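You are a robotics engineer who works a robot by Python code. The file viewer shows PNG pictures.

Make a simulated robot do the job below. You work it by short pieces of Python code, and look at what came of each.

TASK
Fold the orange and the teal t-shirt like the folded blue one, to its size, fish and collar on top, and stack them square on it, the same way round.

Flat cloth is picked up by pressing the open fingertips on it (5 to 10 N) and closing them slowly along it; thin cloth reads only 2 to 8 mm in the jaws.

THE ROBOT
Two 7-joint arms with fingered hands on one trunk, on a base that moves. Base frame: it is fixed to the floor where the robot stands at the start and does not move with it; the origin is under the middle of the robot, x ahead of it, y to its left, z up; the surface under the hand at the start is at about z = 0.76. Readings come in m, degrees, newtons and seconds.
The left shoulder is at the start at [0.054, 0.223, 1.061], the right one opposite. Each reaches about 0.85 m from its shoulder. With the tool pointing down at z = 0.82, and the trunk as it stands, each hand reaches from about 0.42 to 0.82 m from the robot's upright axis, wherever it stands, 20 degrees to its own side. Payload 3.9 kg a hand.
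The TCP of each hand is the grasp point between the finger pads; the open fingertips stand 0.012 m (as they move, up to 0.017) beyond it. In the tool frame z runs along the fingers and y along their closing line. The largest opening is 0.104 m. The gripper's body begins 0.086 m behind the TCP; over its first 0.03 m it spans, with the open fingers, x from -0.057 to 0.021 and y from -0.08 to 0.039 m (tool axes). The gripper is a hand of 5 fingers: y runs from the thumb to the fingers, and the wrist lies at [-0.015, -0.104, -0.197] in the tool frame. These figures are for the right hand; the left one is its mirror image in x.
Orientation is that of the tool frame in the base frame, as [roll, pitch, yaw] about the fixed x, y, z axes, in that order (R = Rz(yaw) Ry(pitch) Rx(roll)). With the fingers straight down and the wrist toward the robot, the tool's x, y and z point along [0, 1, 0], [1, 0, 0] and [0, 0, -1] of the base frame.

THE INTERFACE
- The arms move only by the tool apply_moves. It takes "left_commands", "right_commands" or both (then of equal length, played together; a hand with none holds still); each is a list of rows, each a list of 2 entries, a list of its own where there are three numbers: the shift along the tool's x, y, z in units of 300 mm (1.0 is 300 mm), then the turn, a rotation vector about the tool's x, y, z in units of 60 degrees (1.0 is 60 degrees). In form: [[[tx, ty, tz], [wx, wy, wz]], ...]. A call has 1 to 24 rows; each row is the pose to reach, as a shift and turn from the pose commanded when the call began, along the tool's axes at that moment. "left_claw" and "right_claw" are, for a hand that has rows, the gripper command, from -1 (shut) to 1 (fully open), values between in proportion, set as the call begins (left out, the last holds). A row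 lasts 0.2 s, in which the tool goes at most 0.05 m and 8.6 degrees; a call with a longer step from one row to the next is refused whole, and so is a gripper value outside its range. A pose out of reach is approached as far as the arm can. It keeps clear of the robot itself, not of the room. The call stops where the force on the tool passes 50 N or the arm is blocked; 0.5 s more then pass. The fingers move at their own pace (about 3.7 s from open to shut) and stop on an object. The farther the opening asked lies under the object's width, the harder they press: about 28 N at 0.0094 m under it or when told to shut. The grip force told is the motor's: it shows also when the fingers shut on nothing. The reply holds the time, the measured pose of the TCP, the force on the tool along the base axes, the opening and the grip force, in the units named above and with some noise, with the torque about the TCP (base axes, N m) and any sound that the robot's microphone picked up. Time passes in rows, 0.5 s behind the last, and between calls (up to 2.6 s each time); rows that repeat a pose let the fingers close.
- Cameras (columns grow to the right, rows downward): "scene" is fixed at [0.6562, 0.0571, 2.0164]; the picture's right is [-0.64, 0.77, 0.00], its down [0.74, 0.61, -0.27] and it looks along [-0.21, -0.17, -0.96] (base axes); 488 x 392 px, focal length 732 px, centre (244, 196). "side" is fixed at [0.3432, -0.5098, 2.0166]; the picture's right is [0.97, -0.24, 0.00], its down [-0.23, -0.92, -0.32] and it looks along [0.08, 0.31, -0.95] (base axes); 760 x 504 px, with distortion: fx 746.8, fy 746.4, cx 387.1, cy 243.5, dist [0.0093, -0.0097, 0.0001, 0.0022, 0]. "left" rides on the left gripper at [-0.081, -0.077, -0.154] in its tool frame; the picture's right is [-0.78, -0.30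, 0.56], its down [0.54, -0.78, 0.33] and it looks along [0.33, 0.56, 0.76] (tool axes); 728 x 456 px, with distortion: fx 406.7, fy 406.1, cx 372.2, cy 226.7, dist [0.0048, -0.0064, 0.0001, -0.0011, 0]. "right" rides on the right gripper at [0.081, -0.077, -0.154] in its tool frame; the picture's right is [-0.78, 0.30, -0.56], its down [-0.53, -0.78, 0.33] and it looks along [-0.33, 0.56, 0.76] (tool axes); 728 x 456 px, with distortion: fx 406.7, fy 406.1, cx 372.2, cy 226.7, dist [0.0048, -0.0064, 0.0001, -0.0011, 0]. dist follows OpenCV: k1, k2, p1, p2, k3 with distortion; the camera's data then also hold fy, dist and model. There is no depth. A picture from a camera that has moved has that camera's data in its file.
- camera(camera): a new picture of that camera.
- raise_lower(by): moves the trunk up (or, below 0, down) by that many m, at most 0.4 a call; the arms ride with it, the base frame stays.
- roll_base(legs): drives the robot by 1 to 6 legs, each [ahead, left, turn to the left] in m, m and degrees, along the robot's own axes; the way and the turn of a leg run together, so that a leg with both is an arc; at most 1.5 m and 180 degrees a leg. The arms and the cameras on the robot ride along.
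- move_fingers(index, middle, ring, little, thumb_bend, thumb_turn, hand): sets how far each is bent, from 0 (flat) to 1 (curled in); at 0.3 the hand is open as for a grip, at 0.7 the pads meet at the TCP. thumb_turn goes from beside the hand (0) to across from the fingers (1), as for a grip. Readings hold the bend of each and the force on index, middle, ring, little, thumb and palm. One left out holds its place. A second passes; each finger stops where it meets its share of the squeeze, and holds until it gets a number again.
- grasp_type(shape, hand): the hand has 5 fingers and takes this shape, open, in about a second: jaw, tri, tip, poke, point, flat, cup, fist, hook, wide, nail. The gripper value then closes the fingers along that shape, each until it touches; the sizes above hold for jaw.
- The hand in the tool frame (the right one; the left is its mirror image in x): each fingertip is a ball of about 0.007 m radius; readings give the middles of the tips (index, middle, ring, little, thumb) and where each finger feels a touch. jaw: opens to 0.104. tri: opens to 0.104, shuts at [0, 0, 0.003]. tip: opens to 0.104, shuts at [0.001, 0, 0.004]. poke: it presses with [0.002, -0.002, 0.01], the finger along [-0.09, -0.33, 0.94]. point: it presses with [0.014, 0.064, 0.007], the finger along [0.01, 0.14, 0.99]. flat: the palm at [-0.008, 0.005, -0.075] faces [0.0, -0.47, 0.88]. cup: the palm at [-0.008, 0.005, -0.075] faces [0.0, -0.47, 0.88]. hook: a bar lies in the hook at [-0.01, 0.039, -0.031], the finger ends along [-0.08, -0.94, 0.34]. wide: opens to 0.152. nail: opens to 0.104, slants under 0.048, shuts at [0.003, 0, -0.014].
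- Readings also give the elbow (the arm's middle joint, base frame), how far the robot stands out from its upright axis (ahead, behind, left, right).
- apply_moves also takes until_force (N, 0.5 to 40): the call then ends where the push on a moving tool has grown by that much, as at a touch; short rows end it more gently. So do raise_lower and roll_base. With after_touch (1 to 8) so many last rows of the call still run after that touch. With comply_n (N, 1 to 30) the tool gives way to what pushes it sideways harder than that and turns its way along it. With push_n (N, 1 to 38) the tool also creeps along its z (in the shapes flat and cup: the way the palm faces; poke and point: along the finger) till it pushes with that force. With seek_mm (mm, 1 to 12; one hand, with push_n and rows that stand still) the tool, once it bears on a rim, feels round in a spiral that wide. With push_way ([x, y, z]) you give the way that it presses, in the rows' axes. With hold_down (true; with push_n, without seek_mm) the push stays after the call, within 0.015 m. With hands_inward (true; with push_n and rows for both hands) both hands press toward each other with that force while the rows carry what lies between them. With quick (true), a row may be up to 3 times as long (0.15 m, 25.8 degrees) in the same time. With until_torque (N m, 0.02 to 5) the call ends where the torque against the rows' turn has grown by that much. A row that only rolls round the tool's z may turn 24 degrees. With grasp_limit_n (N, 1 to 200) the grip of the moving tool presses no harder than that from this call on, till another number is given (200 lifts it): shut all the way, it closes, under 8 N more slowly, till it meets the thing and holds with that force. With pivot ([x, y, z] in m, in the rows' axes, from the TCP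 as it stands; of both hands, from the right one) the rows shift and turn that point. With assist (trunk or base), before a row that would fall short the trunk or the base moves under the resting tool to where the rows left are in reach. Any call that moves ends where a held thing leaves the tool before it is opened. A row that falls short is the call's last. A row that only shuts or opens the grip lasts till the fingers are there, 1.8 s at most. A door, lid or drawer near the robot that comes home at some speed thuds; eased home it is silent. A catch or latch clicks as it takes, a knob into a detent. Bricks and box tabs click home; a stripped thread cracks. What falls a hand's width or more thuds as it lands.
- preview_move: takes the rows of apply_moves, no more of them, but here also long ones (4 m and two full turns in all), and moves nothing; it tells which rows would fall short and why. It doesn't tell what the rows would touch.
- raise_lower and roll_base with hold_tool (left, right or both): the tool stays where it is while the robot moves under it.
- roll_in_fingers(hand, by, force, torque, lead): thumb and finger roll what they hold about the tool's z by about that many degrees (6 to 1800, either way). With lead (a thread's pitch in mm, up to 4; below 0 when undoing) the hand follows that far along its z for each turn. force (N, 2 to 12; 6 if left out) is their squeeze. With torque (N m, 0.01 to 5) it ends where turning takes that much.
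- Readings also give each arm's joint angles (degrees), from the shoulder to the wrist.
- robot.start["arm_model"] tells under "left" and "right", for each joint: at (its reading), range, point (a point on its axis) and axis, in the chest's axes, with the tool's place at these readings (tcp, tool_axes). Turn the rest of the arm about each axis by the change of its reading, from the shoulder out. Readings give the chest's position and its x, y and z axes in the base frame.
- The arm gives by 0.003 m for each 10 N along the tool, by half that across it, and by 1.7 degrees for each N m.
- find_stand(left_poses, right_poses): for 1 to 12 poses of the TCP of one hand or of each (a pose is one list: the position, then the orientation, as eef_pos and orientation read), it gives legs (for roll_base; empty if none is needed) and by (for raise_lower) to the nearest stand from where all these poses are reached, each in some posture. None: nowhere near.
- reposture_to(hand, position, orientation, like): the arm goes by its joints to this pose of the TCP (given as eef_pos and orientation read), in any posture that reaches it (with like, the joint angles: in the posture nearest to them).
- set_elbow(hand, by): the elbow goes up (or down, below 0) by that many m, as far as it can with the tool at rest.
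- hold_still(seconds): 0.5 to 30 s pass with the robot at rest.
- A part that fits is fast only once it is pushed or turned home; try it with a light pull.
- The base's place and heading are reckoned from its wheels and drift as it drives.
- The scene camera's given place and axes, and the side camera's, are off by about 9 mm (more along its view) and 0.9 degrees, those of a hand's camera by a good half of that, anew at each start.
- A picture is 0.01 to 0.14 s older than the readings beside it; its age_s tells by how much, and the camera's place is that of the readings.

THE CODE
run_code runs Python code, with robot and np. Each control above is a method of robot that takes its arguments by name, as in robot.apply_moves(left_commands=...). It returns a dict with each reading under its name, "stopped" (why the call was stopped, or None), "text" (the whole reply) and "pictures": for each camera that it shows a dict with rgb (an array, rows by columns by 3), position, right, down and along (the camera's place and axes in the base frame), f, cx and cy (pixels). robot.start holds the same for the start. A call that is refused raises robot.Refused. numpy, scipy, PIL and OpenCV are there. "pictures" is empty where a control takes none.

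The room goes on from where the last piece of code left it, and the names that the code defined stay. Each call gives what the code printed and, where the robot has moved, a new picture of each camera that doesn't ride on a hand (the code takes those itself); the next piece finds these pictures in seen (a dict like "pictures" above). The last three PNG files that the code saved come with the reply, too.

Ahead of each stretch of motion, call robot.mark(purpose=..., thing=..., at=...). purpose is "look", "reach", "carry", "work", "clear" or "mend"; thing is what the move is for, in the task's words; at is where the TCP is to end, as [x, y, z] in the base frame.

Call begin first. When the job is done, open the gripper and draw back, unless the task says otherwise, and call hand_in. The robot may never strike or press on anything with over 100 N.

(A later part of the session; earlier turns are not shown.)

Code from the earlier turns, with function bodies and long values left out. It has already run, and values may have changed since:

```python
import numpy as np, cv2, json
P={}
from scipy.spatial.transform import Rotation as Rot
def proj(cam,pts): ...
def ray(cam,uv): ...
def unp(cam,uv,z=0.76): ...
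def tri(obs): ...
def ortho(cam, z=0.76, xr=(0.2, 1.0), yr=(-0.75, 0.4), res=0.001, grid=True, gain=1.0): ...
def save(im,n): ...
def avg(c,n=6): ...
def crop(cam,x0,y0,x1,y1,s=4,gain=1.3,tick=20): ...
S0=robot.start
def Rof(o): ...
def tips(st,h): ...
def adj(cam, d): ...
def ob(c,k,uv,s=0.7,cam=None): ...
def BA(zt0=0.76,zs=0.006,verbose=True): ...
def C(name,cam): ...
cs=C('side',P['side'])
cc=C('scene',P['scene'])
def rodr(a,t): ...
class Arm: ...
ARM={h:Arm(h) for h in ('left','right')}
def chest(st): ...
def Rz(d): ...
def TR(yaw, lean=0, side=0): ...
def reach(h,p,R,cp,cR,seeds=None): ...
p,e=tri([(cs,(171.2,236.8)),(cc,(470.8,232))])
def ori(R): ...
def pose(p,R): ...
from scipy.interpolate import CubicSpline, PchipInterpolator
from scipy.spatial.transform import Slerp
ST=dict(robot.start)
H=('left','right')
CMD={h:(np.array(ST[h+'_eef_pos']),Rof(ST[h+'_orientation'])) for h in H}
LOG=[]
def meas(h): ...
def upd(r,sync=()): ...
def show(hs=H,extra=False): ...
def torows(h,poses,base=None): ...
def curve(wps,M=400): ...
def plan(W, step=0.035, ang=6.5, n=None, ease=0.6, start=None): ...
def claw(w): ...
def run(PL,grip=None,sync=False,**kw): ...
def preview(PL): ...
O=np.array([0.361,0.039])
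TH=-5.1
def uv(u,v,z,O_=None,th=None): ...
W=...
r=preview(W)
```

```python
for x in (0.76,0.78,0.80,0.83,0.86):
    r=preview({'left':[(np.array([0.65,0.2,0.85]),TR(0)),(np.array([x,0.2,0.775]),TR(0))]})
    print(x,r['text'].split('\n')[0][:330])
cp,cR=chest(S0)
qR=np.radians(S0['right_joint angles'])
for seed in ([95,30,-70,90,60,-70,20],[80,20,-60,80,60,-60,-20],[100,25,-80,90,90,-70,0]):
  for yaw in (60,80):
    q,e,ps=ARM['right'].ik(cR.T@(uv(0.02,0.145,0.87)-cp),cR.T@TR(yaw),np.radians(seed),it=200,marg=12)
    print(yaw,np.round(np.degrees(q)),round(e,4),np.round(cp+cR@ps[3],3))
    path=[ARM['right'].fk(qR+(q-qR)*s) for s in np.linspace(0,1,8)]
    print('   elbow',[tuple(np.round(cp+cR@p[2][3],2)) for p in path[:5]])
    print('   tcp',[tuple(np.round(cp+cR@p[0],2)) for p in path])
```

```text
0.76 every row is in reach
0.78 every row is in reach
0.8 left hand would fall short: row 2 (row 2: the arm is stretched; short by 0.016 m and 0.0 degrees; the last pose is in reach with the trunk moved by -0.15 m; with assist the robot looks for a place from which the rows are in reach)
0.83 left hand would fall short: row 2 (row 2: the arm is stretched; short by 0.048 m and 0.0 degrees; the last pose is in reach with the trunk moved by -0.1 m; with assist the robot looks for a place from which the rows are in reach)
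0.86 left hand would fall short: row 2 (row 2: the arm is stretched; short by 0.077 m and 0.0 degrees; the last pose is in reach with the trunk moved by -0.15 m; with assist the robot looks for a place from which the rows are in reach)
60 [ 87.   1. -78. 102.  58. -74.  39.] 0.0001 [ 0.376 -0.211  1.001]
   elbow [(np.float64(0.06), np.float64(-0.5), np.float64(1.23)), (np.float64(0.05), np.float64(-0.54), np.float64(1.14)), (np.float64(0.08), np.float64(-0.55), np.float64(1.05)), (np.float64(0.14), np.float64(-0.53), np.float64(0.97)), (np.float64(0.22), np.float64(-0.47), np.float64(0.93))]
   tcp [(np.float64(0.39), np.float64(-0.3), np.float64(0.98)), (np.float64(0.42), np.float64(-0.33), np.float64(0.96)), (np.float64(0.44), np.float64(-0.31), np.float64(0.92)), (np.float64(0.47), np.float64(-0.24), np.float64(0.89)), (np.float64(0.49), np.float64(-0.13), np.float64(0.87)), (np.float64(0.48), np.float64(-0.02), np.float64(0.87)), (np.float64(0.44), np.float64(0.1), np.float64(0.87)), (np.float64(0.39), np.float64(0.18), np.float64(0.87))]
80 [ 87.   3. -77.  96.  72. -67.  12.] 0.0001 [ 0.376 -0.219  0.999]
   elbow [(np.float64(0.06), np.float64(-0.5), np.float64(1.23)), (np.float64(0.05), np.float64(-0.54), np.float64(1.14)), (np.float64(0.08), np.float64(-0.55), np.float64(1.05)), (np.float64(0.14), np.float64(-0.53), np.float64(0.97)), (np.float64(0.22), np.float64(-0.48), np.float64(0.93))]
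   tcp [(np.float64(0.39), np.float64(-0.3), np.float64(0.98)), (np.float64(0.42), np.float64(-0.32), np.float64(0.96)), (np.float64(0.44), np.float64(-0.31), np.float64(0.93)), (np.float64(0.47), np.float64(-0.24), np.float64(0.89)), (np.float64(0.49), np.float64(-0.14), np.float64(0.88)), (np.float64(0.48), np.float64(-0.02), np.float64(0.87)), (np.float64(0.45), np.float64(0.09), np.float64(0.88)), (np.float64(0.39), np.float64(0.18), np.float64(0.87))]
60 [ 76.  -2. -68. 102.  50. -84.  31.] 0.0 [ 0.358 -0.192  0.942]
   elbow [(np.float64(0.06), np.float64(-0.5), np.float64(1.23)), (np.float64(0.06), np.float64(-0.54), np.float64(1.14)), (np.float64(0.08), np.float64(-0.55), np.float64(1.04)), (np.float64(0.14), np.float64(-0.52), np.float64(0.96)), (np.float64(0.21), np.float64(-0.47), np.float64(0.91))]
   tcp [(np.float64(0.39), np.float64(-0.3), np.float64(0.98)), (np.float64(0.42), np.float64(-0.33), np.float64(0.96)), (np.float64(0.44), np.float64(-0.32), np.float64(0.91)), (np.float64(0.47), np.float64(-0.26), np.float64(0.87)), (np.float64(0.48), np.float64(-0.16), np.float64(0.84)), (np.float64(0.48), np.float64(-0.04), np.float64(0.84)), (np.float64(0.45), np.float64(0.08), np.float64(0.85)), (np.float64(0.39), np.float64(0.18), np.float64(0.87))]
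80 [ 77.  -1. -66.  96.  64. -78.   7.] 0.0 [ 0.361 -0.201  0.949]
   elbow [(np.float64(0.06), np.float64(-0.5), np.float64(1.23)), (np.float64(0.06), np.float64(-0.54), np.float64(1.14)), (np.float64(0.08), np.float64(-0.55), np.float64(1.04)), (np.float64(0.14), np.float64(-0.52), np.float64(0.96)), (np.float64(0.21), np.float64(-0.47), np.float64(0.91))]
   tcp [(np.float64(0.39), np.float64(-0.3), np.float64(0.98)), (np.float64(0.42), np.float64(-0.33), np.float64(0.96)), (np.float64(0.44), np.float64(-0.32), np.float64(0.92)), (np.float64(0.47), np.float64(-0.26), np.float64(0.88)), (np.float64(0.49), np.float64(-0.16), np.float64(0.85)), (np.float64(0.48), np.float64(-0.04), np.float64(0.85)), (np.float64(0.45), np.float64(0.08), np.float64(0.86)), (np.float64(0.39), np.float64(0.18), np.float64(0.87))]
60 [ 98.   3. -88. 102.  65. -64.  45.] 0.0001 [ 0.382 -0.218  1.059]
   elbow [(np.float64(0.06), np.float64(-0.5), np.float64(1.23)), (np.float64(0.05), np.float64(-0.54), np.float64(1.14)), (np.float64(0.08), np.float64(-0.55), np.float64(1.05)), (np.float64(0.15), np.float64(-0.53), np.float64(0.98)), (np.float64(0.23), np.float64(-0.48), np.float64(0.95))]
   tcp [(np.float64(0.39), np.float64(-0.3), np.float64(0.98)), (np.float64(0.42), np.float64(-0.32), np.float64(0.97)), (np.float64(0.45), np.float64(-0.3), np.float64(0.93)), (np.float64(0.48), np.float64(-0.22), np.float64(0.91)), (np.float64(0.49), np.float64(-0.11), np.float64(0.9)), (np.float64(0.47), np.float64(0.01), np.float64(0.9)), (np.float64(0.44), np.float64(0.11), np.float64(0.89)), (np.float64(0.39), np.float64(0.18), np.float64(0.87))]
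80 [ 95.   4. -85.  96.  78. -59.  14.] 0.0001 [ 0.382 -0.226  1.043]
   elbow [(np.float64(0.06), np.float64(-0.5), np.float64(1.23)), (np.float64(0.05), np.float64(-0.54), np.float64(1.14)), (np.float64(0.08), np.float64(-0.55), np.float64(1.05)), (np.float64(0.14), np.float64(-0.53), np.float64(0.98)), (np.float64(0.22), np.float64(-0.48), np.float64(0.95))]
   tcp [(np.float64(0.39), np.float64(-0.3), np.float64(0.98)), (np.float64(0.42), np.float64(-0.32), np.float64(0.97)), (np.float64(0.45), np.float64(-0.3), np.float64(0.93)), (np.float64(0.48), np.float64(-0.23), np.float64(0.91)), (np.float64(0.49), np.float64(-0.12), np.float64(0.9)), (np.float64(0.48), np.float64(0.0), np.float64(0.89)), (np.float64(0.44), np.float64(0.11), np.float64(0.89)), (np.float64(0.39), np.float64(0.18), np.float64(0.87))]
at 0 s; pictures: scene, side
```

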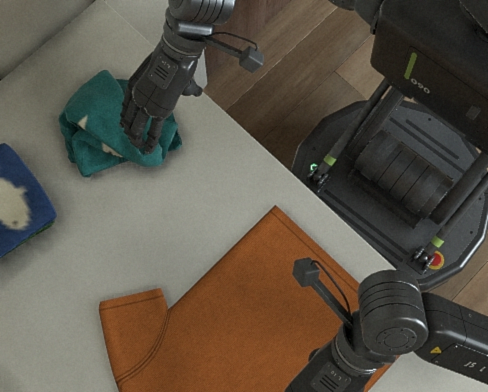

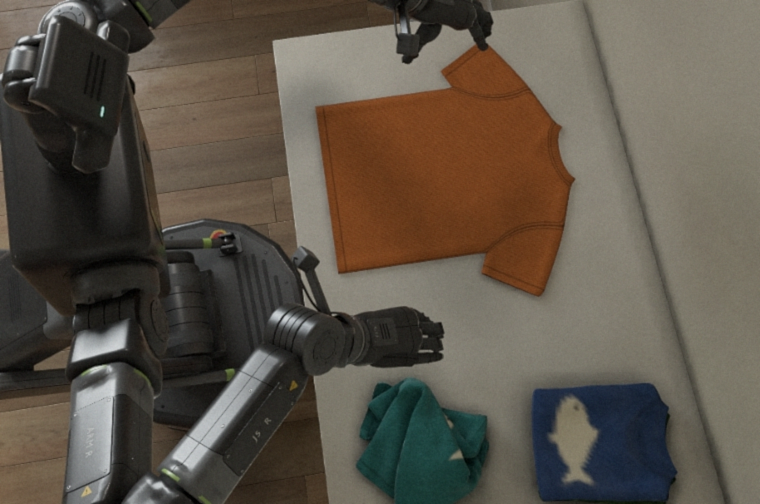

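```python
def mark(purpose,thing,at): robot.mark(purpose=purpose,thing=thing,at=[float(v) for v in at])
gL=uv(0.312,0.230,0.95);gR=uv(0.02,0.146,0.95)
mark('reach','orange t-shirt',[gL[0],gL[1],0.772])
r=upd(robot.roll_base(legs=[[0.0,0.06,0.0]]),sync=H);show();print(ST['robot x, y, heading'],ST['stands out'])
PL=plan({'left':[(gL,TR(-62))]})
print(preview(PL)['text'][:200])
r=run(PL,grip={'left':0.036});show(extra=True)
mark('reach','orange t-shirt',[gR[0],gR[1],0.772])
r=upd(robot.reposture_to(hand='right',position=[float(v) for v in gR],orientation=[float(v) for v in ori(TR(80))],like=[100,12,-78,100,72,-75,20]),sync=['right']);show(extra=True)
print(r['text'])
```

```text
t=1.6 stopped: None
  l [0.5803, 0.1602, 1.0313] [-179.9, -0.1, 89.9] F [0.0, 0.0, 0.1] w 0.1036 g 0.1 elb [0.35, 0.42, 1.101]
  r [0.3946, -0.2408, 0.9816] [-179.8, -0.1, 90.0] F [0.0, 0.0, 0.1] w 0.1036 g 0.0 elb [0.058, -0.444, 1.23]
[0.0008, 0.0608, 0.1] [0.66, 0.42, 0.44, 0.59]
every row is in reach
left fingertips at the last pose, as now bent (base frame): [[0.713, 0.187, 0.948], [0.729, 0.194, 0.947], [0.744, 0.201, 0.951], [0.756, 0.211, 0.97], [0.664, 0.293, 0.949]]
t=5.3 stopped: None
  l [0.6908, 0.241, 0.9503] [-179.8, 0.3, 28.3] F [-0.2, 0.1, 0.0] w 0.037 g 0.1 elb [0.366, 0.385, 1.064]
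    ff [0.0, 0.0, 0.0, 0.0, 0.0, 0.0] tips [[-0.0052, 0.0252, 0.0042], [0.011, 0.0242, 0.0043], [0.028, 0.0262, -0.0003], [0.0426, 0.0281, -0.0117], [-0.0002, -0.0264, 0.0037]] q [97.3, 21.0, -57.1, 38.0, 90.1, -83.1, -46.6]
  r [0.3946, -0.2408, 0.9817] [-179.8, -0.1, 89.9] F [-0.1, -0.1, -0.1] w 0.1036 g 0.0 elb [0.057, -0.444, 1.23]
    ff [0.1, 0.0, 0.1, 0.0, 0.0, 0.1] tips [[0.0052, 0.0579, 0.0038], [-0.0107, 0.0594, 0.0042], [-0.0277, 0.0583, 0.0003], [-0.0425, 0.0565, -0.0194], [-0.0002, -0.0584, 0.0022]] q [14.3, 120.2, 8.5, 134.9, 91.3, -53.7, 55.3]
t=10.3 stopped: None
  l [0.6919, 0.2429, 0.9506] [-179.9, 0.1, 28.1] F [0.0, 0.2, -0.2] w 0.037 g 0.1 elb [0.366, 0.385, 1.065]
    ff [0.0, 0.0, 0.0, 0.0, 0.0, 0.0] tips [[-0.0052, 0.0252, 0.0042], [0.011, 0.0242, 0.0043], [0.028, 0.0262, -0.0003], [0.0426, 0.0281, -0.0117], [-0.0002, -0.0264, 0.0037]] q [97.3, 21.1, -57.1, 38.2, 90.1, -83.0, -46.8]
  r [0.3942, 0.1824, 0.9504] [-179.7, -0.1, 169.9] F [0.1, -0.1, 0.1] w 0.1036 g 0.0 elb [0.378, -0.208, 1.047]
    ff [0.0, 0.1, 0.1, 0.0, 0.0, 0.0] tips [[0.0052, 0.0579, 0.0038], [-0.0107, 0.0594, 0.0042], [-0.0277, 0.0583, 0.0003], [-0.0425, 0.0565, -0.0194], [-0.0002, -0.0584, 0.0022]] q [95.0, 11.2, -69.8, 103.8, 83.4, -73.7, 12.0]
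time_s: 10.3
left_eef_pos: [0.6919, 0.2429, 0.9506]
left_orientation: [-179.9, 0.1, 28.1]
left_ft_force: [0.0, 0.2, -0.2]
left_wrist_torque: [-0.04, -0.01, 0.0]
left_gripper_width: 0.037
left_finger_force: 0.1
left_shape: jaw
left_bend: [0.56, 0.56, 0.56, 0.56, 0.55, 1.0]
left_finger forces: [0.0, 0.0, 0.0, 0.0, 0.0, 0.0]
left_fingertips: [[-0.0052, 0.0252, 0.0042], [0.011, 0.0242, 0.0043], [0.028, 0.0262, -0.0003], [0.0426, 0.0281, -0.0117], [-0.0002, -0.0264, 0.0037]]
left_joint angles: [97.3, 21.1, -57.1, 38.2, 90.1, -83.0, -46.8]
left_elbow: [0.366, 0.385, 1.065]
right_eef_pos: [0.3942, 0.1824, 0.9504]
right_orientation: [-179.7, -0.1, 169.9]
right_ft_force: [0.1, -0.1, 0.1]
right_wrist_torque: [0.0, 0.0, 0.0]
right_gripper_width: 0.1036
right_finger_force: 0.0
right_shape: jaw
right_bend: [0.3, 0.3, 0.3, 0.3, 0.3, 0.97]
right_finger forces: [0.0, 0.1, 0.1, 0.0, 0.0, 0.0]
right_fingertips: [[0.0052, 0.0579, 0.0038], [-0.0107, 0.0594, 0.0042], [-0.0277, 0.0583, 0.0003], [-0.0425, 0.0565, -0.0194], [-0.0002, -0.0584, 0.0022]]
right_joint angles: [95.0, 11.2, -69.8, 103.8, 83.4, -73.7, 12.0]
right_elbow: [0.378, -0.208, 1.047]
trunk travel left (down, up): [-0.184, 0.207]
robot x, y, heading: [0.0008, 0.0606, 0.1]
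stands out: [0.76, 0.42, 0.4, 0.33]
chest position: [0.0172, 0.0613, 1.0673]
chest axes: [[0.9879, -0.001, -0.155], [0.0008, 1.0, -0.001], [0.155, 0.0008, 0.9879]]
at 10 s; pictures: scene, side
```

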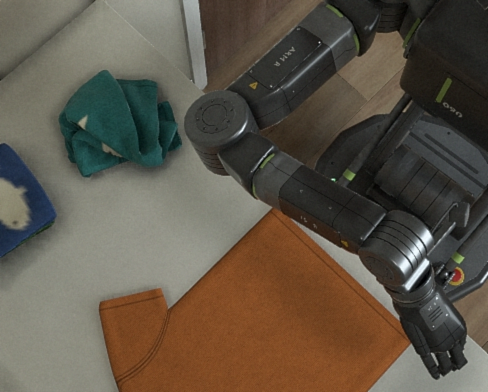

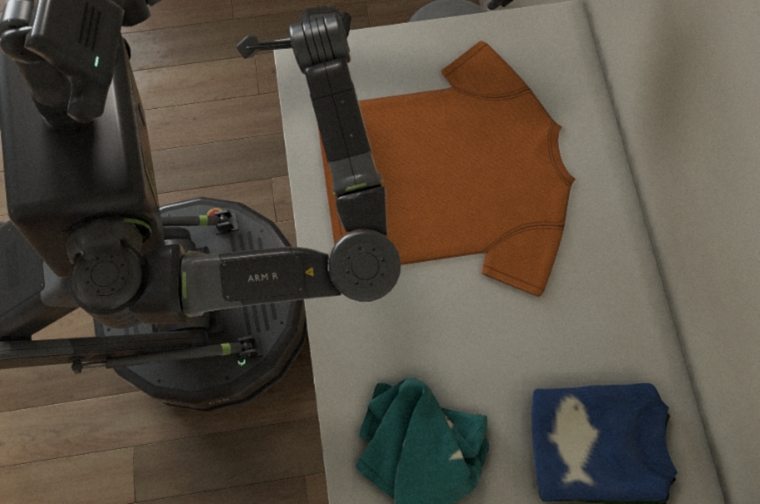

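```python
def snap(names=('left','right','side','scene'),n=3):
    for c in names: P[c]=avg(c,n)
    return {c:C(c,P[c]) for c in names}
K1=snap(('left','right'))
mark('reach','orange t-shirt',[gL[0],gL[1],0.772])
r=upd(robot.raise_lower(by=-0.10),sync=H);show(extra=False)
print(ST['chest position'],ST['chest axes'],ST['stands out'],ST['left_joint angles'],ST['right_joint angles'])
K=snap()
a=ortho(K['left'],0.763,(0.55,0.85),(0.0,0.35),0.0005,gain=1.4)
b=ortho(K['right'],0.763,(0.25,0.55),(0.0,0.35),0.0005,gain=1.3)
a1=ortho(K1['left'],0.763,(0.55,0.85),(0.0,0.35),0.0005,gain=1.4)
b1=ortho(K1['right'],0.763,(0.25,0.55),(0.0,0.35),0.0005,gain=1.3)
save(np.vstack([np.hstack([a1,a]),np.hstack([b1,b])]),'a.png')
save(np.hstack([K['left']['rgb'],K['right']['rgb']]),'b.png')
```

```text
t=12.2 stopped: None
  l [0.6896, 0.2433, 0.8533] [179.6, -0.1, 28.2] F [-0.1, 0.5, -0.3] w 0.037 g 0.0 elb [0.404, 0.397, 0.883]
  r [0.3921, 0.1826, 0.8516] [180.0, 0.1, 169.8] F [-0.3, -0.1, 0.2] w 0.1036 g 0.0 elb [0.425, -0.176, 0.887]
[0.0668, 0.0612, 0.9546] [[0.9448, -0.0011, -0.3278], [0.0008, 1.0, -0.001], [0.3278, 0.0007, 0.9448]] [0.76, 0.45, 0.41, 0.31] [94.7, 22.0, -28.9, 61.7, 69.3, -97.8, -35.9] [97.4, 5.2, -58.1, 112.0, 76.0, -88.1, 19.7]
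at 12 s; pictures: scene, side, a.png, b.png
```

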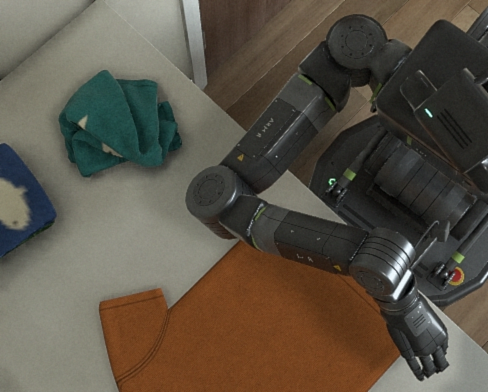

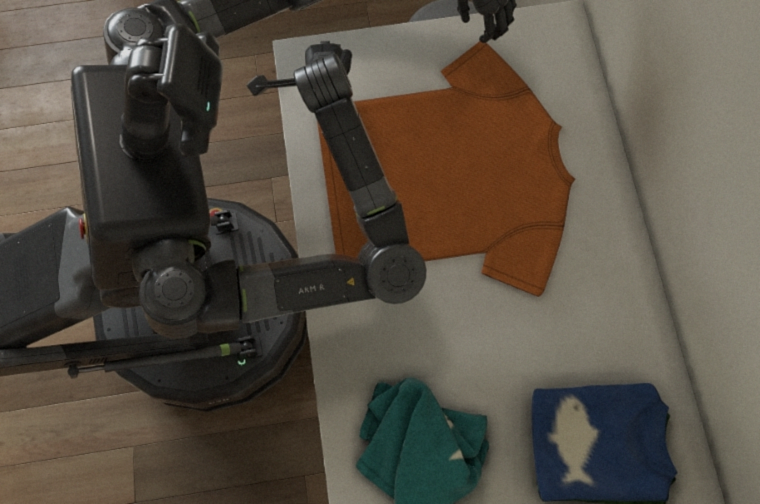

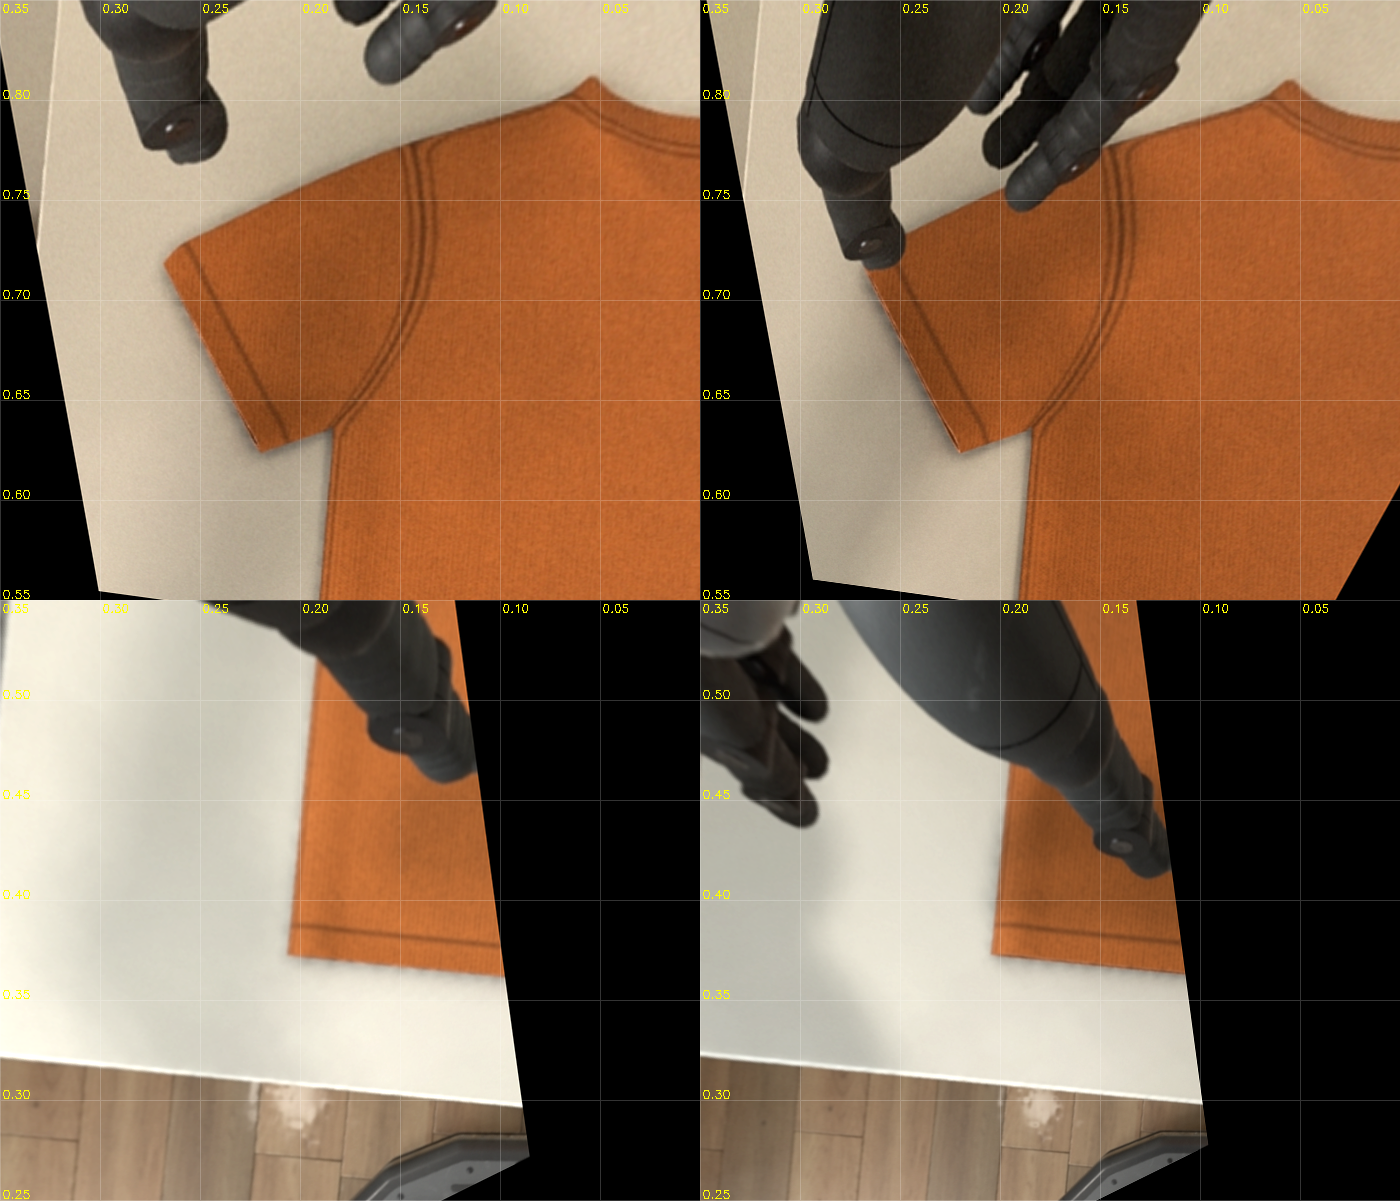

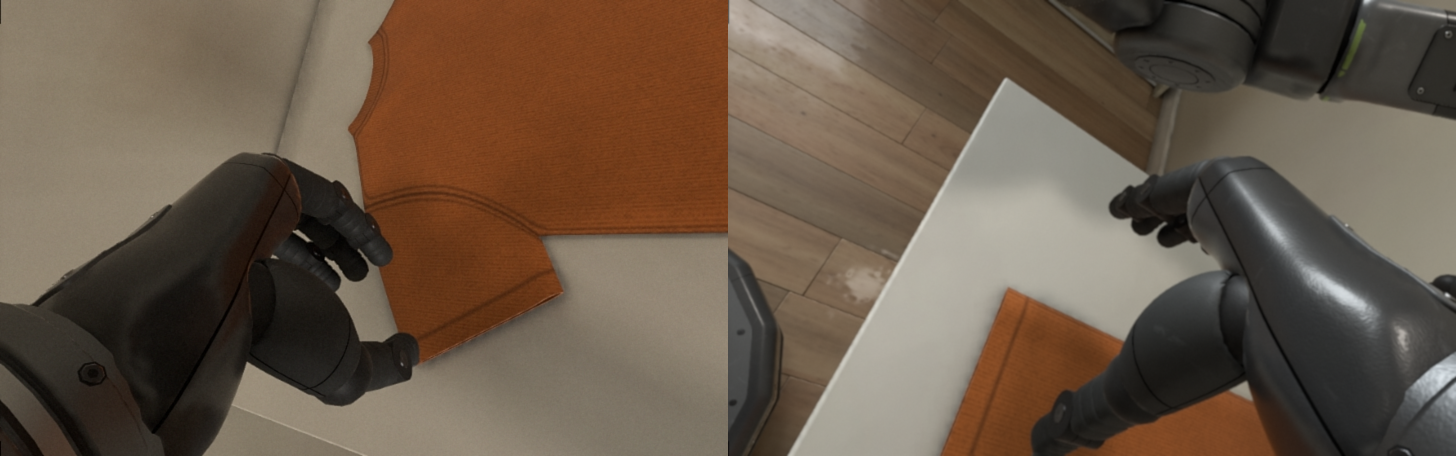

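```python
mark('reach','orange t-shirt',[0.712,0.230,0.772])
for h in H:
    r=upd(robot.set_elbow(hand=h,by=0.11));print(h,ST[h+'_elbow'],ST[h+'_joint angles'],r['stopped'])
gL=np.array([0.712,0.230,0.780]);gR=np.array([0.393,0.1735,0.780])
PL=plan({'left':[(gL,TR(-62))],'right':[(gR,TR(85))]},n=11)
print(preview(PL)['text'].split('\n')[0])
r=run(PL,grip={'right':0.036});show(extra=True)
def hold(hs,n): return {h:[CMD[h]]*n for h in hs}
def press(hs,F=7,n=6):
    r=upd(robot.apply_moves(push_n=F,**{h+'_commands':[[[0,0,0],[0,0,0]]]*n for h in hs}))
    return r
r=press(H);show(extra=True);print(r['text'])
K=snap(('left','right'),2)
save(np.hstack([K['left']['rgb'],K['right']['rgb']]),'b.png')
```

```text
left [0.377, 0.456, 0.996] [120.4, 35.2, -89.9, 61.2, 116.7, -69.9, -37.5] None
right [0.421, -0.22, 0.995] [118.0, 13.4, -78.1, 111.8, 89.8, -65.0, 22.6] None
every row is in reach
t=18.5 stopped: None
  l [0.7135, 0.2288, 0.7778] [-179.6, 0.3, 28.0] F [0.0, 0.4, 0.0] w 0.037 g 0.0 elb [0.393, 0.435, 0.962]
    ff [0.0, 0.0, 0.0, 0.0, 0.1, 0.0] tips [[-0.0052, 0.0252, 0.0042], [0.011, 0.0242, 0.0043], [0.028, 0.0262, -0.0003], [0.0426, 0.0281, -0.0117], [-0.0002, -0.0264, 0.0037]] q [113.4, 31.1, -91.0, 55.9, 116.0, -64.4, -42.0]
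  r [0.3947, 0.1735, 0.7785] [-179.8, -0.3, 175.1] F [-0.1, 0.0, 0.0] w 0.0345 g 0.1 elb [0.423, -0.233, 0.948]
    ff [0.1, 0.0, 0.0, 0.1, 0.0, 0.1] tips [[0.0056, 0.025, 0.0042], [-0.0114, 0.025, 0.0045], [-0.0271, 0.0249, -0.0002], [-0.0423, 0.0271, -0.0116], [0.0004, -0.0257, 0.003]] q [109.9, 15.7, -83.7, 114.2, 84.0, -59.8, 15.6]
t=20.2 stopped: None
  l [0.7134, 0.228, 0.7732] [-179.8, 0.1, 28.1] F [0.7, 0.8, 8.4] w 0.0343 g 0.1 elb [0.393, 0.435, 0.959]
    ff [0.1, 0.0, 0.1, 0.0, 0.1, 0.0] tips [[-0.0052, 0.0252, 0.0042], [0.011, 0.0242, 0.0043], [0.028, 0.0262, -0.0003], [0.0426, 0.0281, -0.0117], [-0.0002, -0.0264, 0.0037]] q [112.6, 31.1, -90.8, 55.8, 115.6, -63.8, -42.2]
  r [0.3945, 0.1739, 0.7724] [-179.9, -0.2, 175.1] F [0.5, -0.4, 9.2] w 0.0363 g 0.0 elb [0.423, -0.233, 0.943]
    ff [0.0, 0.1, 0.0, 0.1, 0.0, 0.1] tips [[0.0056, 0.025, 0.0042], [-0.0114, 0.025, 0.0045], [-0.0271, 0.0249, -0.0002], [-0.0423, 0.0271, -0.0116], [0.0002, -0.026, 0.0028]] q [109.1, 15.7, -84.3, 114.1, 83.1, -59.3, 15.5]
time_s: 20.2
left_eef_pos: [0.7134, 0.228, 0.7732]
left_orientation: [-179.8, 0.1, 28.1]
left_ft_force: [0.7, 0.8, 8.4]
left_mean force: [0.29, 0.34, 5.0]
left_wrist_torque: [-0.03, -0.04, 0.04]
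left_gripper_width: 0.0343
left_finger_force: 0.1
left_shape: jaw
left_bend: [0.56, 0.56, 0.56, 0.56, 0.57, 1.0]
left_finger forces: [0.1, 0.0, 0.1, 0.0, 0.1, 0.0]
left_fingertips: [[-0.0052, 0.0252, 0.0042], [0.011, 0.0242, 0.0043], [0.028, 0.0262, -0.0003], [0.0426, 0.0281, -0.0117], [-0.0002, -0.0264, 0.0037]]
left_joint angles: [112.6, 31.1, -90.8, 55.8, 115.6, -63.8, -42.2]
left_elbow: [0.393, 0.435, 0.959]
right_eef_pos: [0.3945, 0.1739, 0.7724]
right_orientation: [-179.9, -0.2, 175.1]
right_ft_force: [0.5, -0.4, 9.2]
right_mean force: [0.28, -0.15, 5.11]
right_wrist_torque: [-0.14, -0.01, 0.02]
right_gripper_width: 0.0363
right_finger_force: 0.0
right_shape: jaw
right_bend: [0.56, 0.57, 0.56, 0.56, 0.56, 1.0]
right_finger forces: [0.0, 0.1, 0.0, 0.1, 0.0, 0.1]
right_fingertips: [[0.0056, 0.025, 0.0042], [-0.0114, 0.025, 0.0045], [-0.0271, 0.0249, -0.0002], [-0.0423, 0.0271, -0.0116], [0.0002, -0.026, 0.0028]]
right_joint angles: [109.1, 15.7, -84.3, 114.1, 83.1, -59.3, 15.5]
right_elbow: [0.423, -0.233, 0.943]
left joints allow a turn about the tool's z of: [20.0, -150.0]
right joints allow a turn about the tool's z of: [140.0, -150.0]
trunk travel left (down, up): [-0.084, 0.307]
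robot x, y, heading: [0.0008, 0.0606, 0.1]
stands out: [0.78, 0.45, 0.44, 0.35]
chest position: [0.067, 0.0608, 0.9536]
chest axes: [[0.9443, -0.001, -0.3292], [0.0008, 1.0, -0.0006], [0.3292, 0.0003, 0.9443]]
at 21 s; pictures: scene, side, b.png
```

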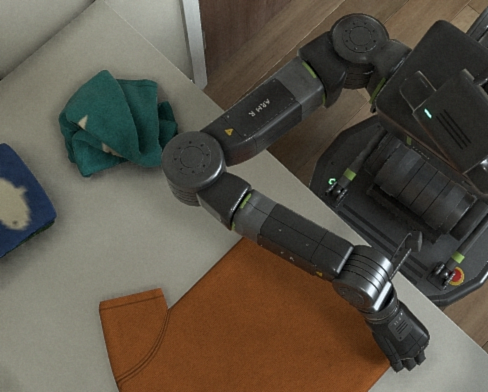

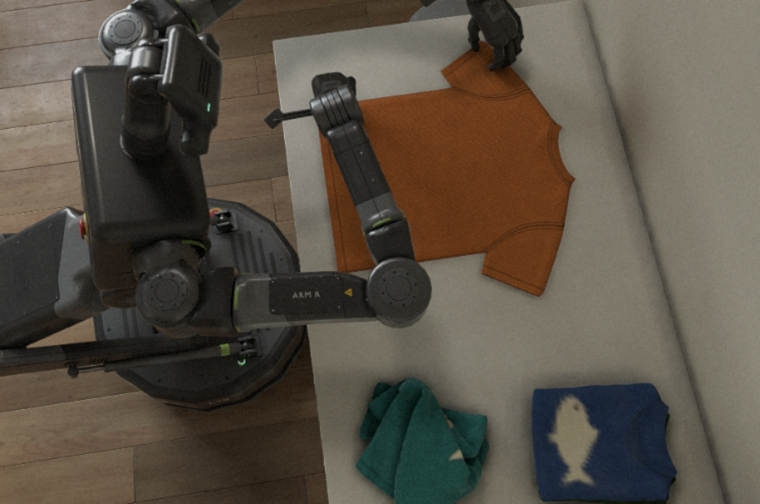

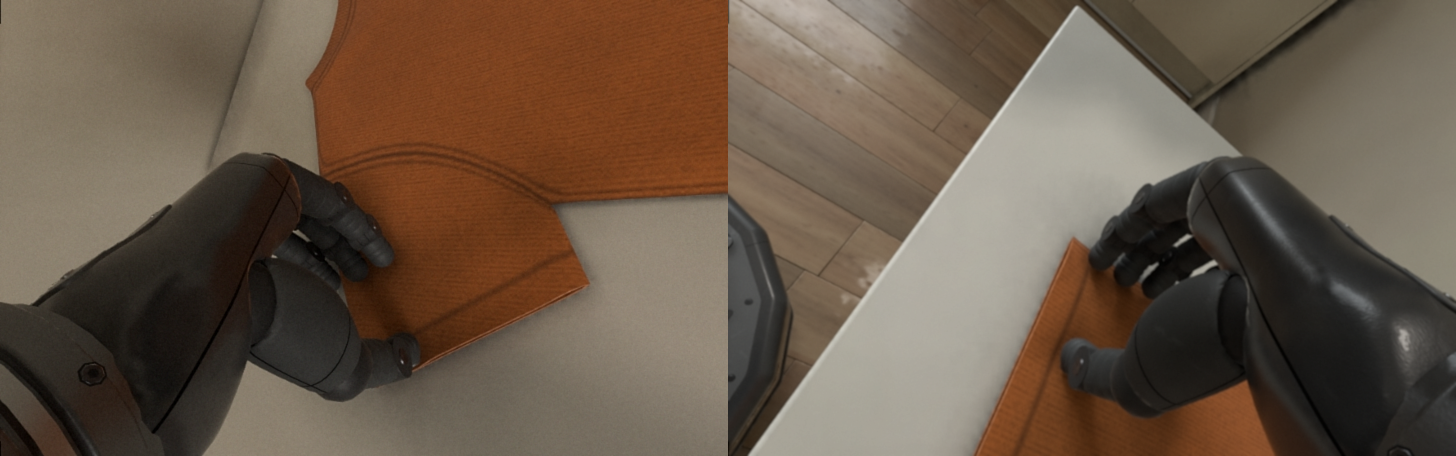

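```python
mark('work','orange t-shirt',[0.719,0.216,0.773])
def pinch(sh,F=7,n=6,tail=3,**kw):
    # sh: {hand: shift along tool y while closing}
    a={}
    for h,s in sh.items():
        a[h+'_commands']=[[[0,s*min(1,(i+1)/n)/0.3,0],[0,0,0]] for i in range(n+tail)];a[h+'_claw']=-1
    r=upd(robot.apply_moves(push_n=F,**a,**kw))
    for h in sh: CMD[h]=(meas(h)[0]-np.array([0,0,0.0003*max(0,ST[h+'_ft_force'][2])]),CMD[h][1])
    return r
r=pinch({'left':0.013,'right':-0.013});show(extra=True)
K=snap(('left','right'),2)
save(np.hstack([K['left']['rgb'],K['right']['rgb']]),'b.png')
```

```text
t=22.7 stopped: None
  l [0.719, 0.2162, 0.7735] [-179.7, 0.1, 28.0] F [-1.7, 0.4, 6.7] w 0.0 g 28.4 elb [0.399, 0.423, 0.959]
    ff [0.1, 0.0, 0.0, 0.1, 0.1, 0.1] tips [[-0.0058, -0.0001, 0.0031], [0.0105, 0.0056, 0.0044], [0.0268, -0.0008, 0.0004], [0.0432, 0.0014, -0.0127], [0.002, -0.0081, 0.003]] q [112.5, 28.8, -90.4, 53.5, 115.3, -64.1, -42.1]
  r [0.3938, 0.1599, 0.773] [-179.8, -0.2, 175.1] F [0.8, -1.3, 6.0] w 0.0 g 28.3 elb [0.42, -0.246, 0.942]
    ff [0.1, 0.1, 0.1, 0.0, 0.1, 0.0] tips [[0.0068, 0.0031, 0.0046], [-0.0101, 0.0046, 0.004], [-0.0281, -0.0005, 0.0], [-0.0417, 0.0022, -0.0129], [0.0001, -0.0079, 0.0029]] q [108.9, 18.1, -83.9, 116.1, 83.6, -59.6, 15.0]
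at 23 s; pictures: scene, side, b.png
```

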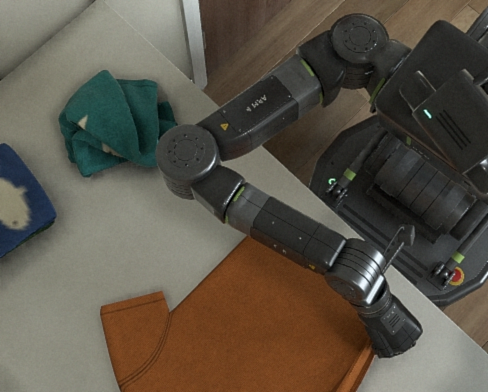

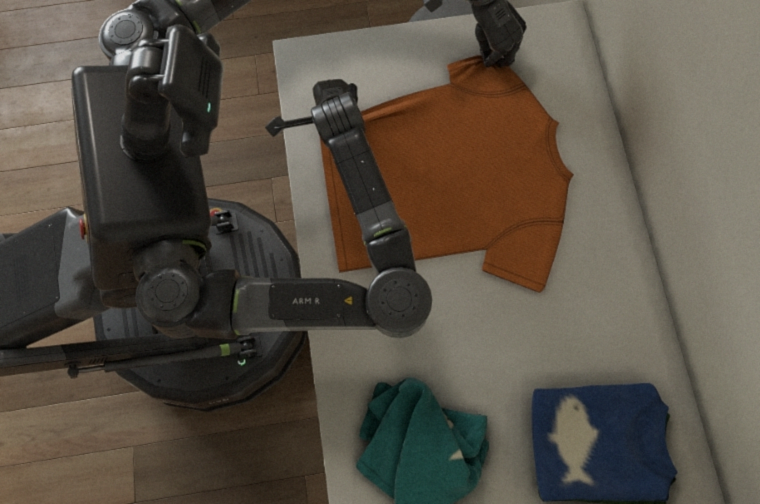

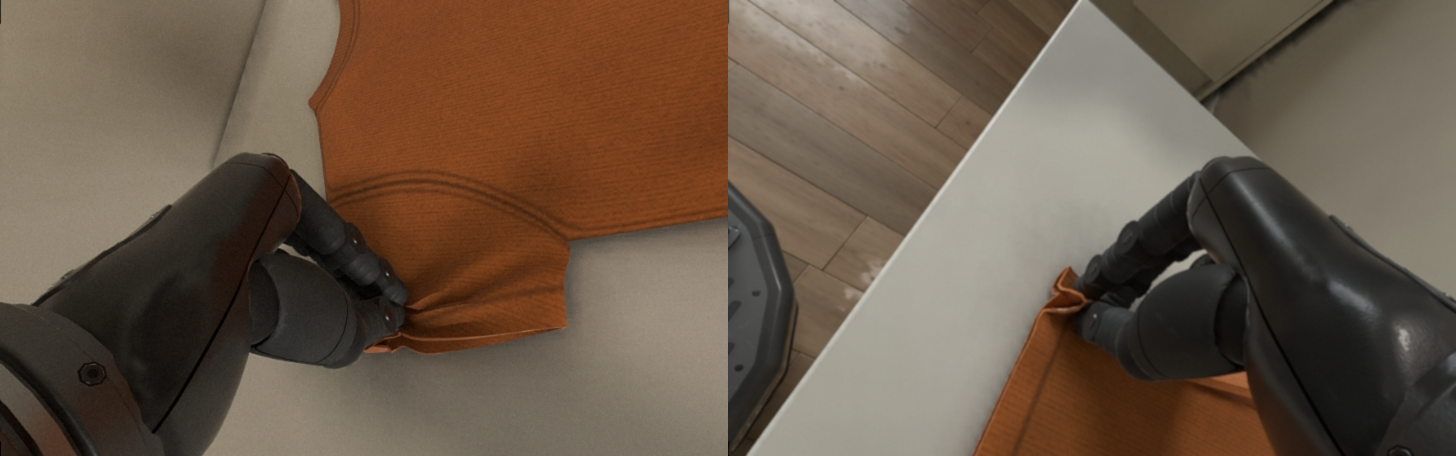

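```python
def zoom(K,s=3):
    return np.hstack([crop(K['left'],290,220,520,400,s,1.7,50),crop(K['right'],270,220,500,400,s,1.5,50)])
z0=zoom(K)
K=snap(('side','scene'),2)
O1=ortho(K['side'],0.763,(0.3,0.9),(-0.3,0.35),0.001,gain=1.3)
mark('work','orange t-shirt',[0.715,0.10,0.86])
pL=CMD['left'][0];pR=CMD['right'][0]
W={'left':[(np.array([0.720,0.195,0.812]),TR(-66)),(np.array([0.716,0.15,0.848]),TR(-72)),(np.array([0.712,0.10,0.858]),TR(-78))],
   'right':[(np.array([0.393,0.155,0.787]),TR(85)),(np.array([0.392,0.142,0.797]),TR(85)),(np.array([0.391,0.125,0.800]),TR(85))]}
PL=plan(W,step=0.025)
print(preview(PL)['text'].split('\n')[0])
r=run(PL);show()
K=snap(n=2)
save(np.vstack([z0,zoom(K)]),'a.png')
save(np.hstack([K['left']['rgb'],K['right']['rgb']]),'b.png')
save(np.hstack([O1,ortho(K['side'],0.763,(0.3,0.9),(-0.3,0.35),0.001,gain=1.3)]),'c.png')
```

```text
every row is in reach
t=25.9 stopped: None
  l [0.7132, 0.1004, 0.8545] [-179.6, 0.4, 12.0] F [-0.3, 0.2, -0.2] w 0.0 g 28.4 elb [0.425, 0.309, 0.997]
  r [0.3913, 0.1254, 0.7983] [-179.9, -0.2, 175.1] F [0.5, -0.1, 0.0] w 0.0 g 27.9 elb [0.409, -0.279, 0.952]
at 26 s; pictures: scene, side, a.png, b.png, c.png
```

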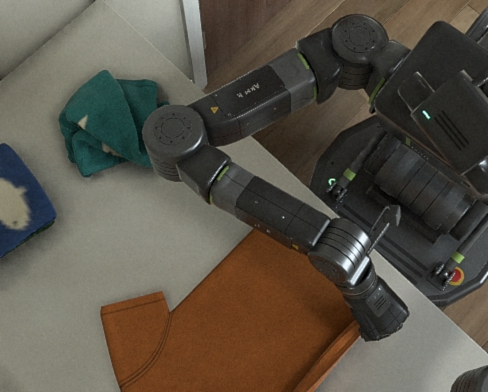

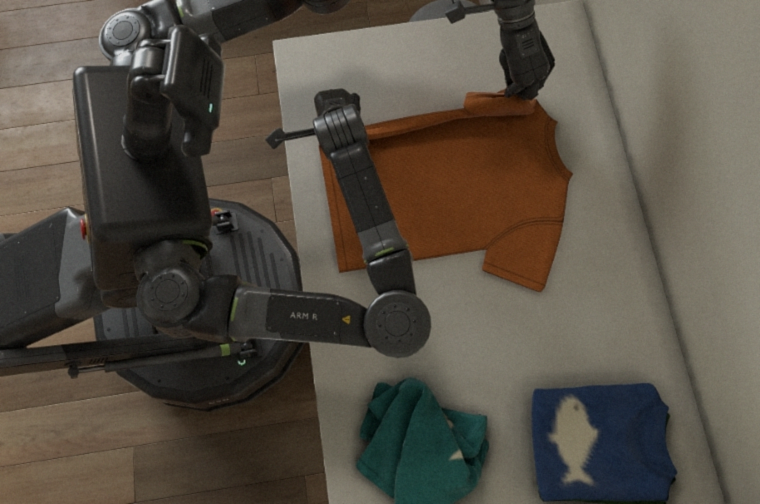

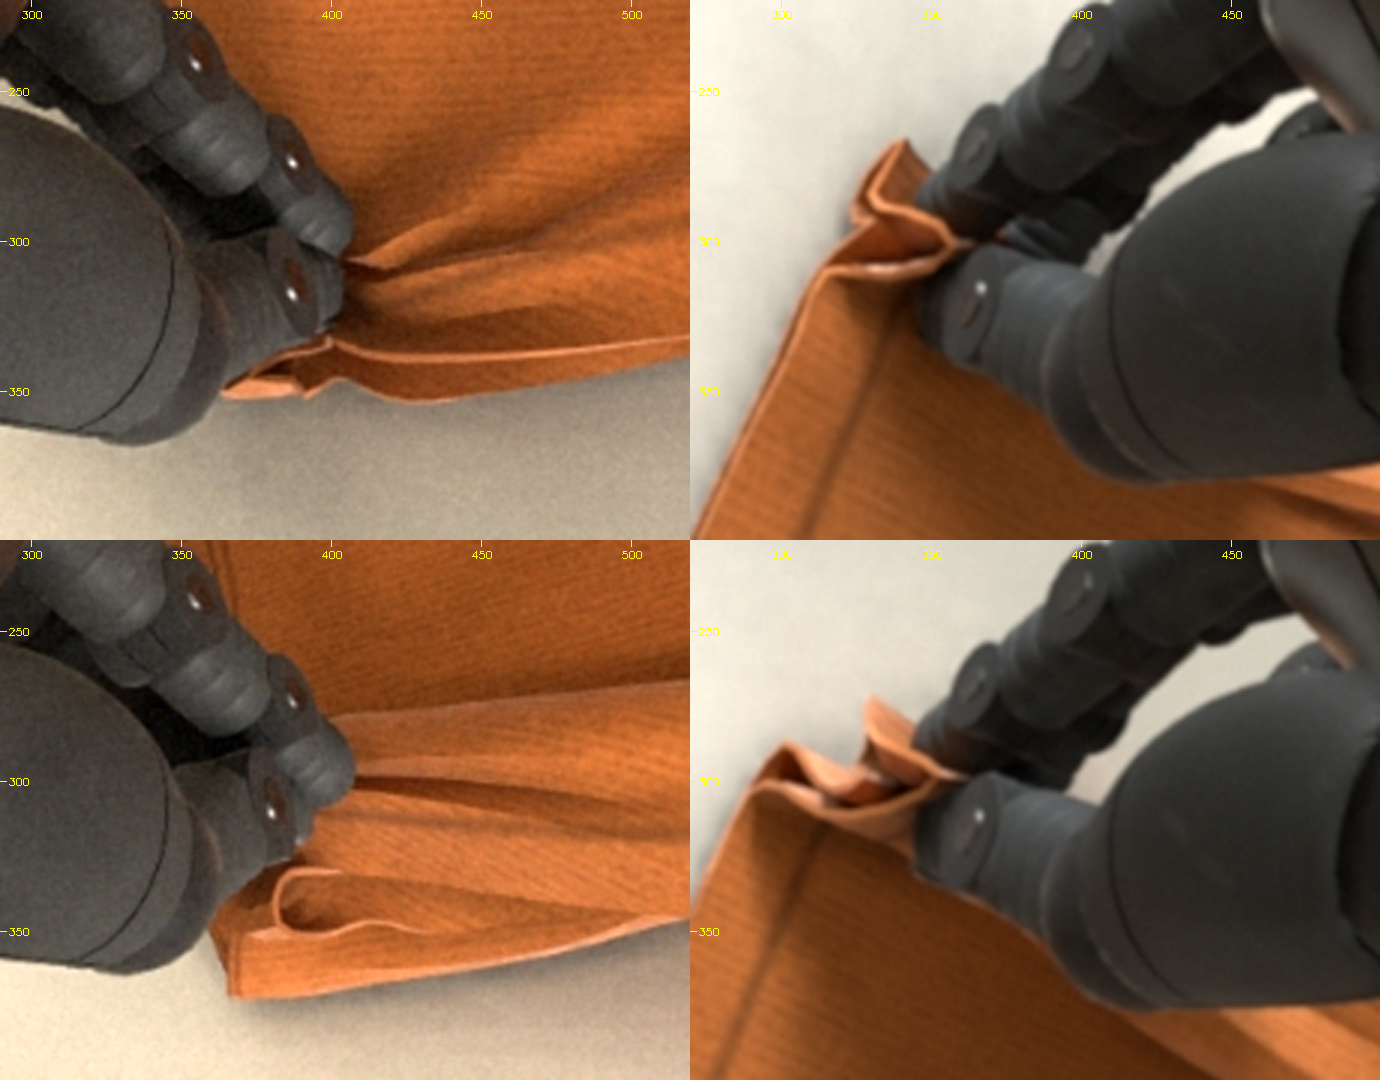

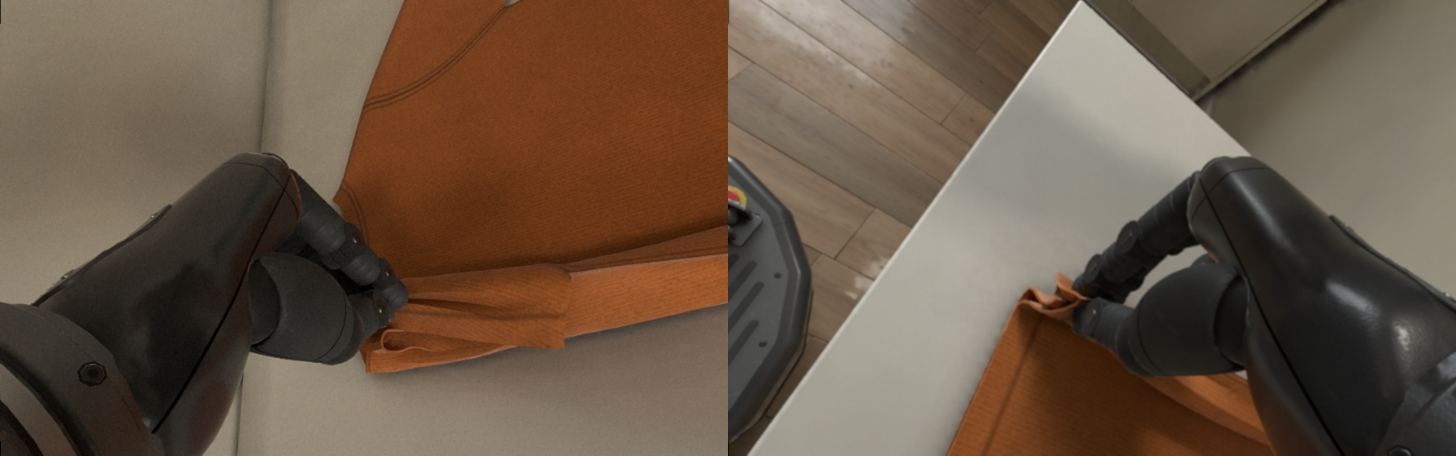

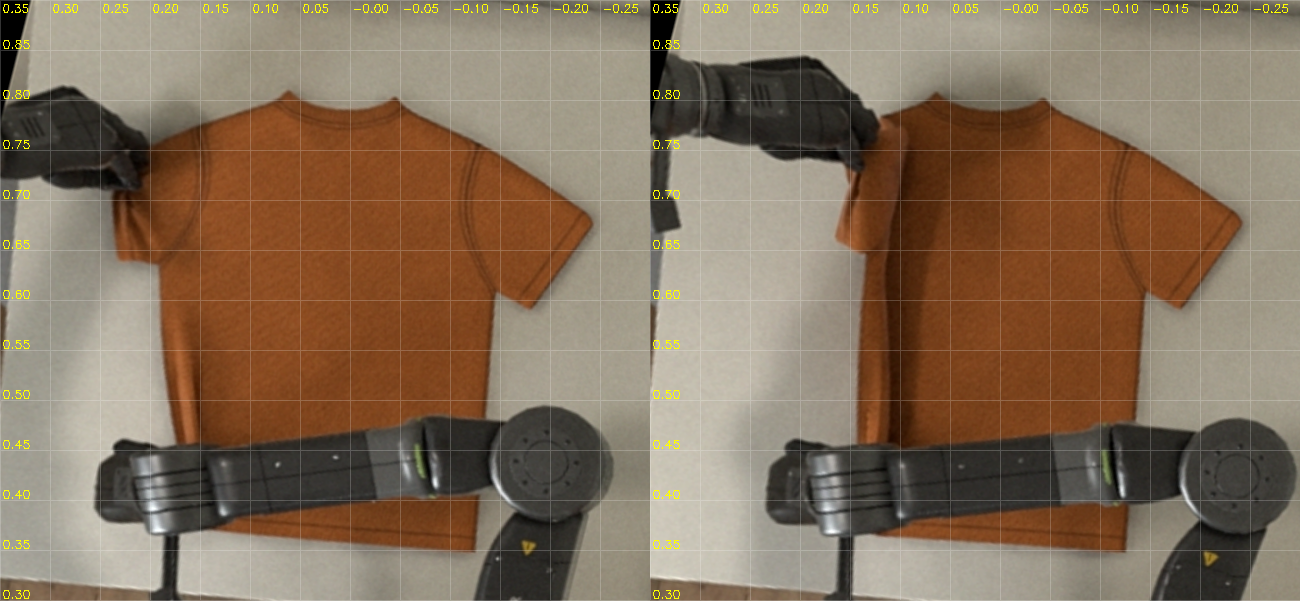

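```python
O=np.array([0.3596,0.0416]);TH=-4.3
eL=uv(0.346,-0.016,0.786);eR=uv(0.026,0.066,0.785)
mark('work','orange t-shirt',eL)
W={'left':[(uv(0.346,0.035,0.832),TR(-86)),(eL,TR(-95))],
   'right':[(uv(0.026,0.076,0.794),TR(85)),(eR,TR(85))]}
PL=plan(W,step=0.022)
print(preview(PL)['text'].split('\n')[0])
r=run(PL);show()
def line(im,p,q,xr,yr,res,col=(0,255,255)):
    f=lambda a:(int(round((yr[1]-a[1])/res)),int(round((xr[1]-a[0])/res)))
    cv2.line(im,f(p),f(q),col,1,cv2.LINE_AA)
def views(K,names,z,xr,yr,res=0.001,lines=(),gain=1.35):
    out=[]
    for c in names:
        im=ortho(K[c],z,xr,yr,res,gain=gain)
        for p,q in lines: line(im,p,q,xr,yr,res)
        out.append(im)
    return np.hstack(out)
K=snap(n=2)
LN=[(uv(-0.02,v,0),uv(0.47,v,0)) for v in (0.089,-0.089)]
save(np.hstack([K['left']['rgb'],K['right']['rgb']]),'b.png')
save(views(K,('side','left','right'),0.766,(0.3,0.85),(-0.25,0.2),0.0008,LN),'c.png')
```

```text
left hand would fall short: row 5, 6, 7, 8 (row 5: the arm is stretched; short by 0.02 m and 3.0 degrees; the last pose is in reach with the trunk moved by -0.05 m; with assist the robot looks for a place from which the rows are in reach)
t=27.5 stopped: None
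  l [0.7079, 0.0456, 0.8245] [-179.9, 0.2, 3.1] F [-0.3, 0.2, -0.1] w 0.0 g 28.2 elb [0.422, 0.222, 0.985]
  r [0.3911, 0.1114, 0.7886] [-179.9, -0.3, 175.1] F [0.2, 0.1, 0.5] w 0.0 g 27.6 elb [0.403, -0.293, 0.945]
at 28 s; pictures: scene, side, b.png, c.png
```

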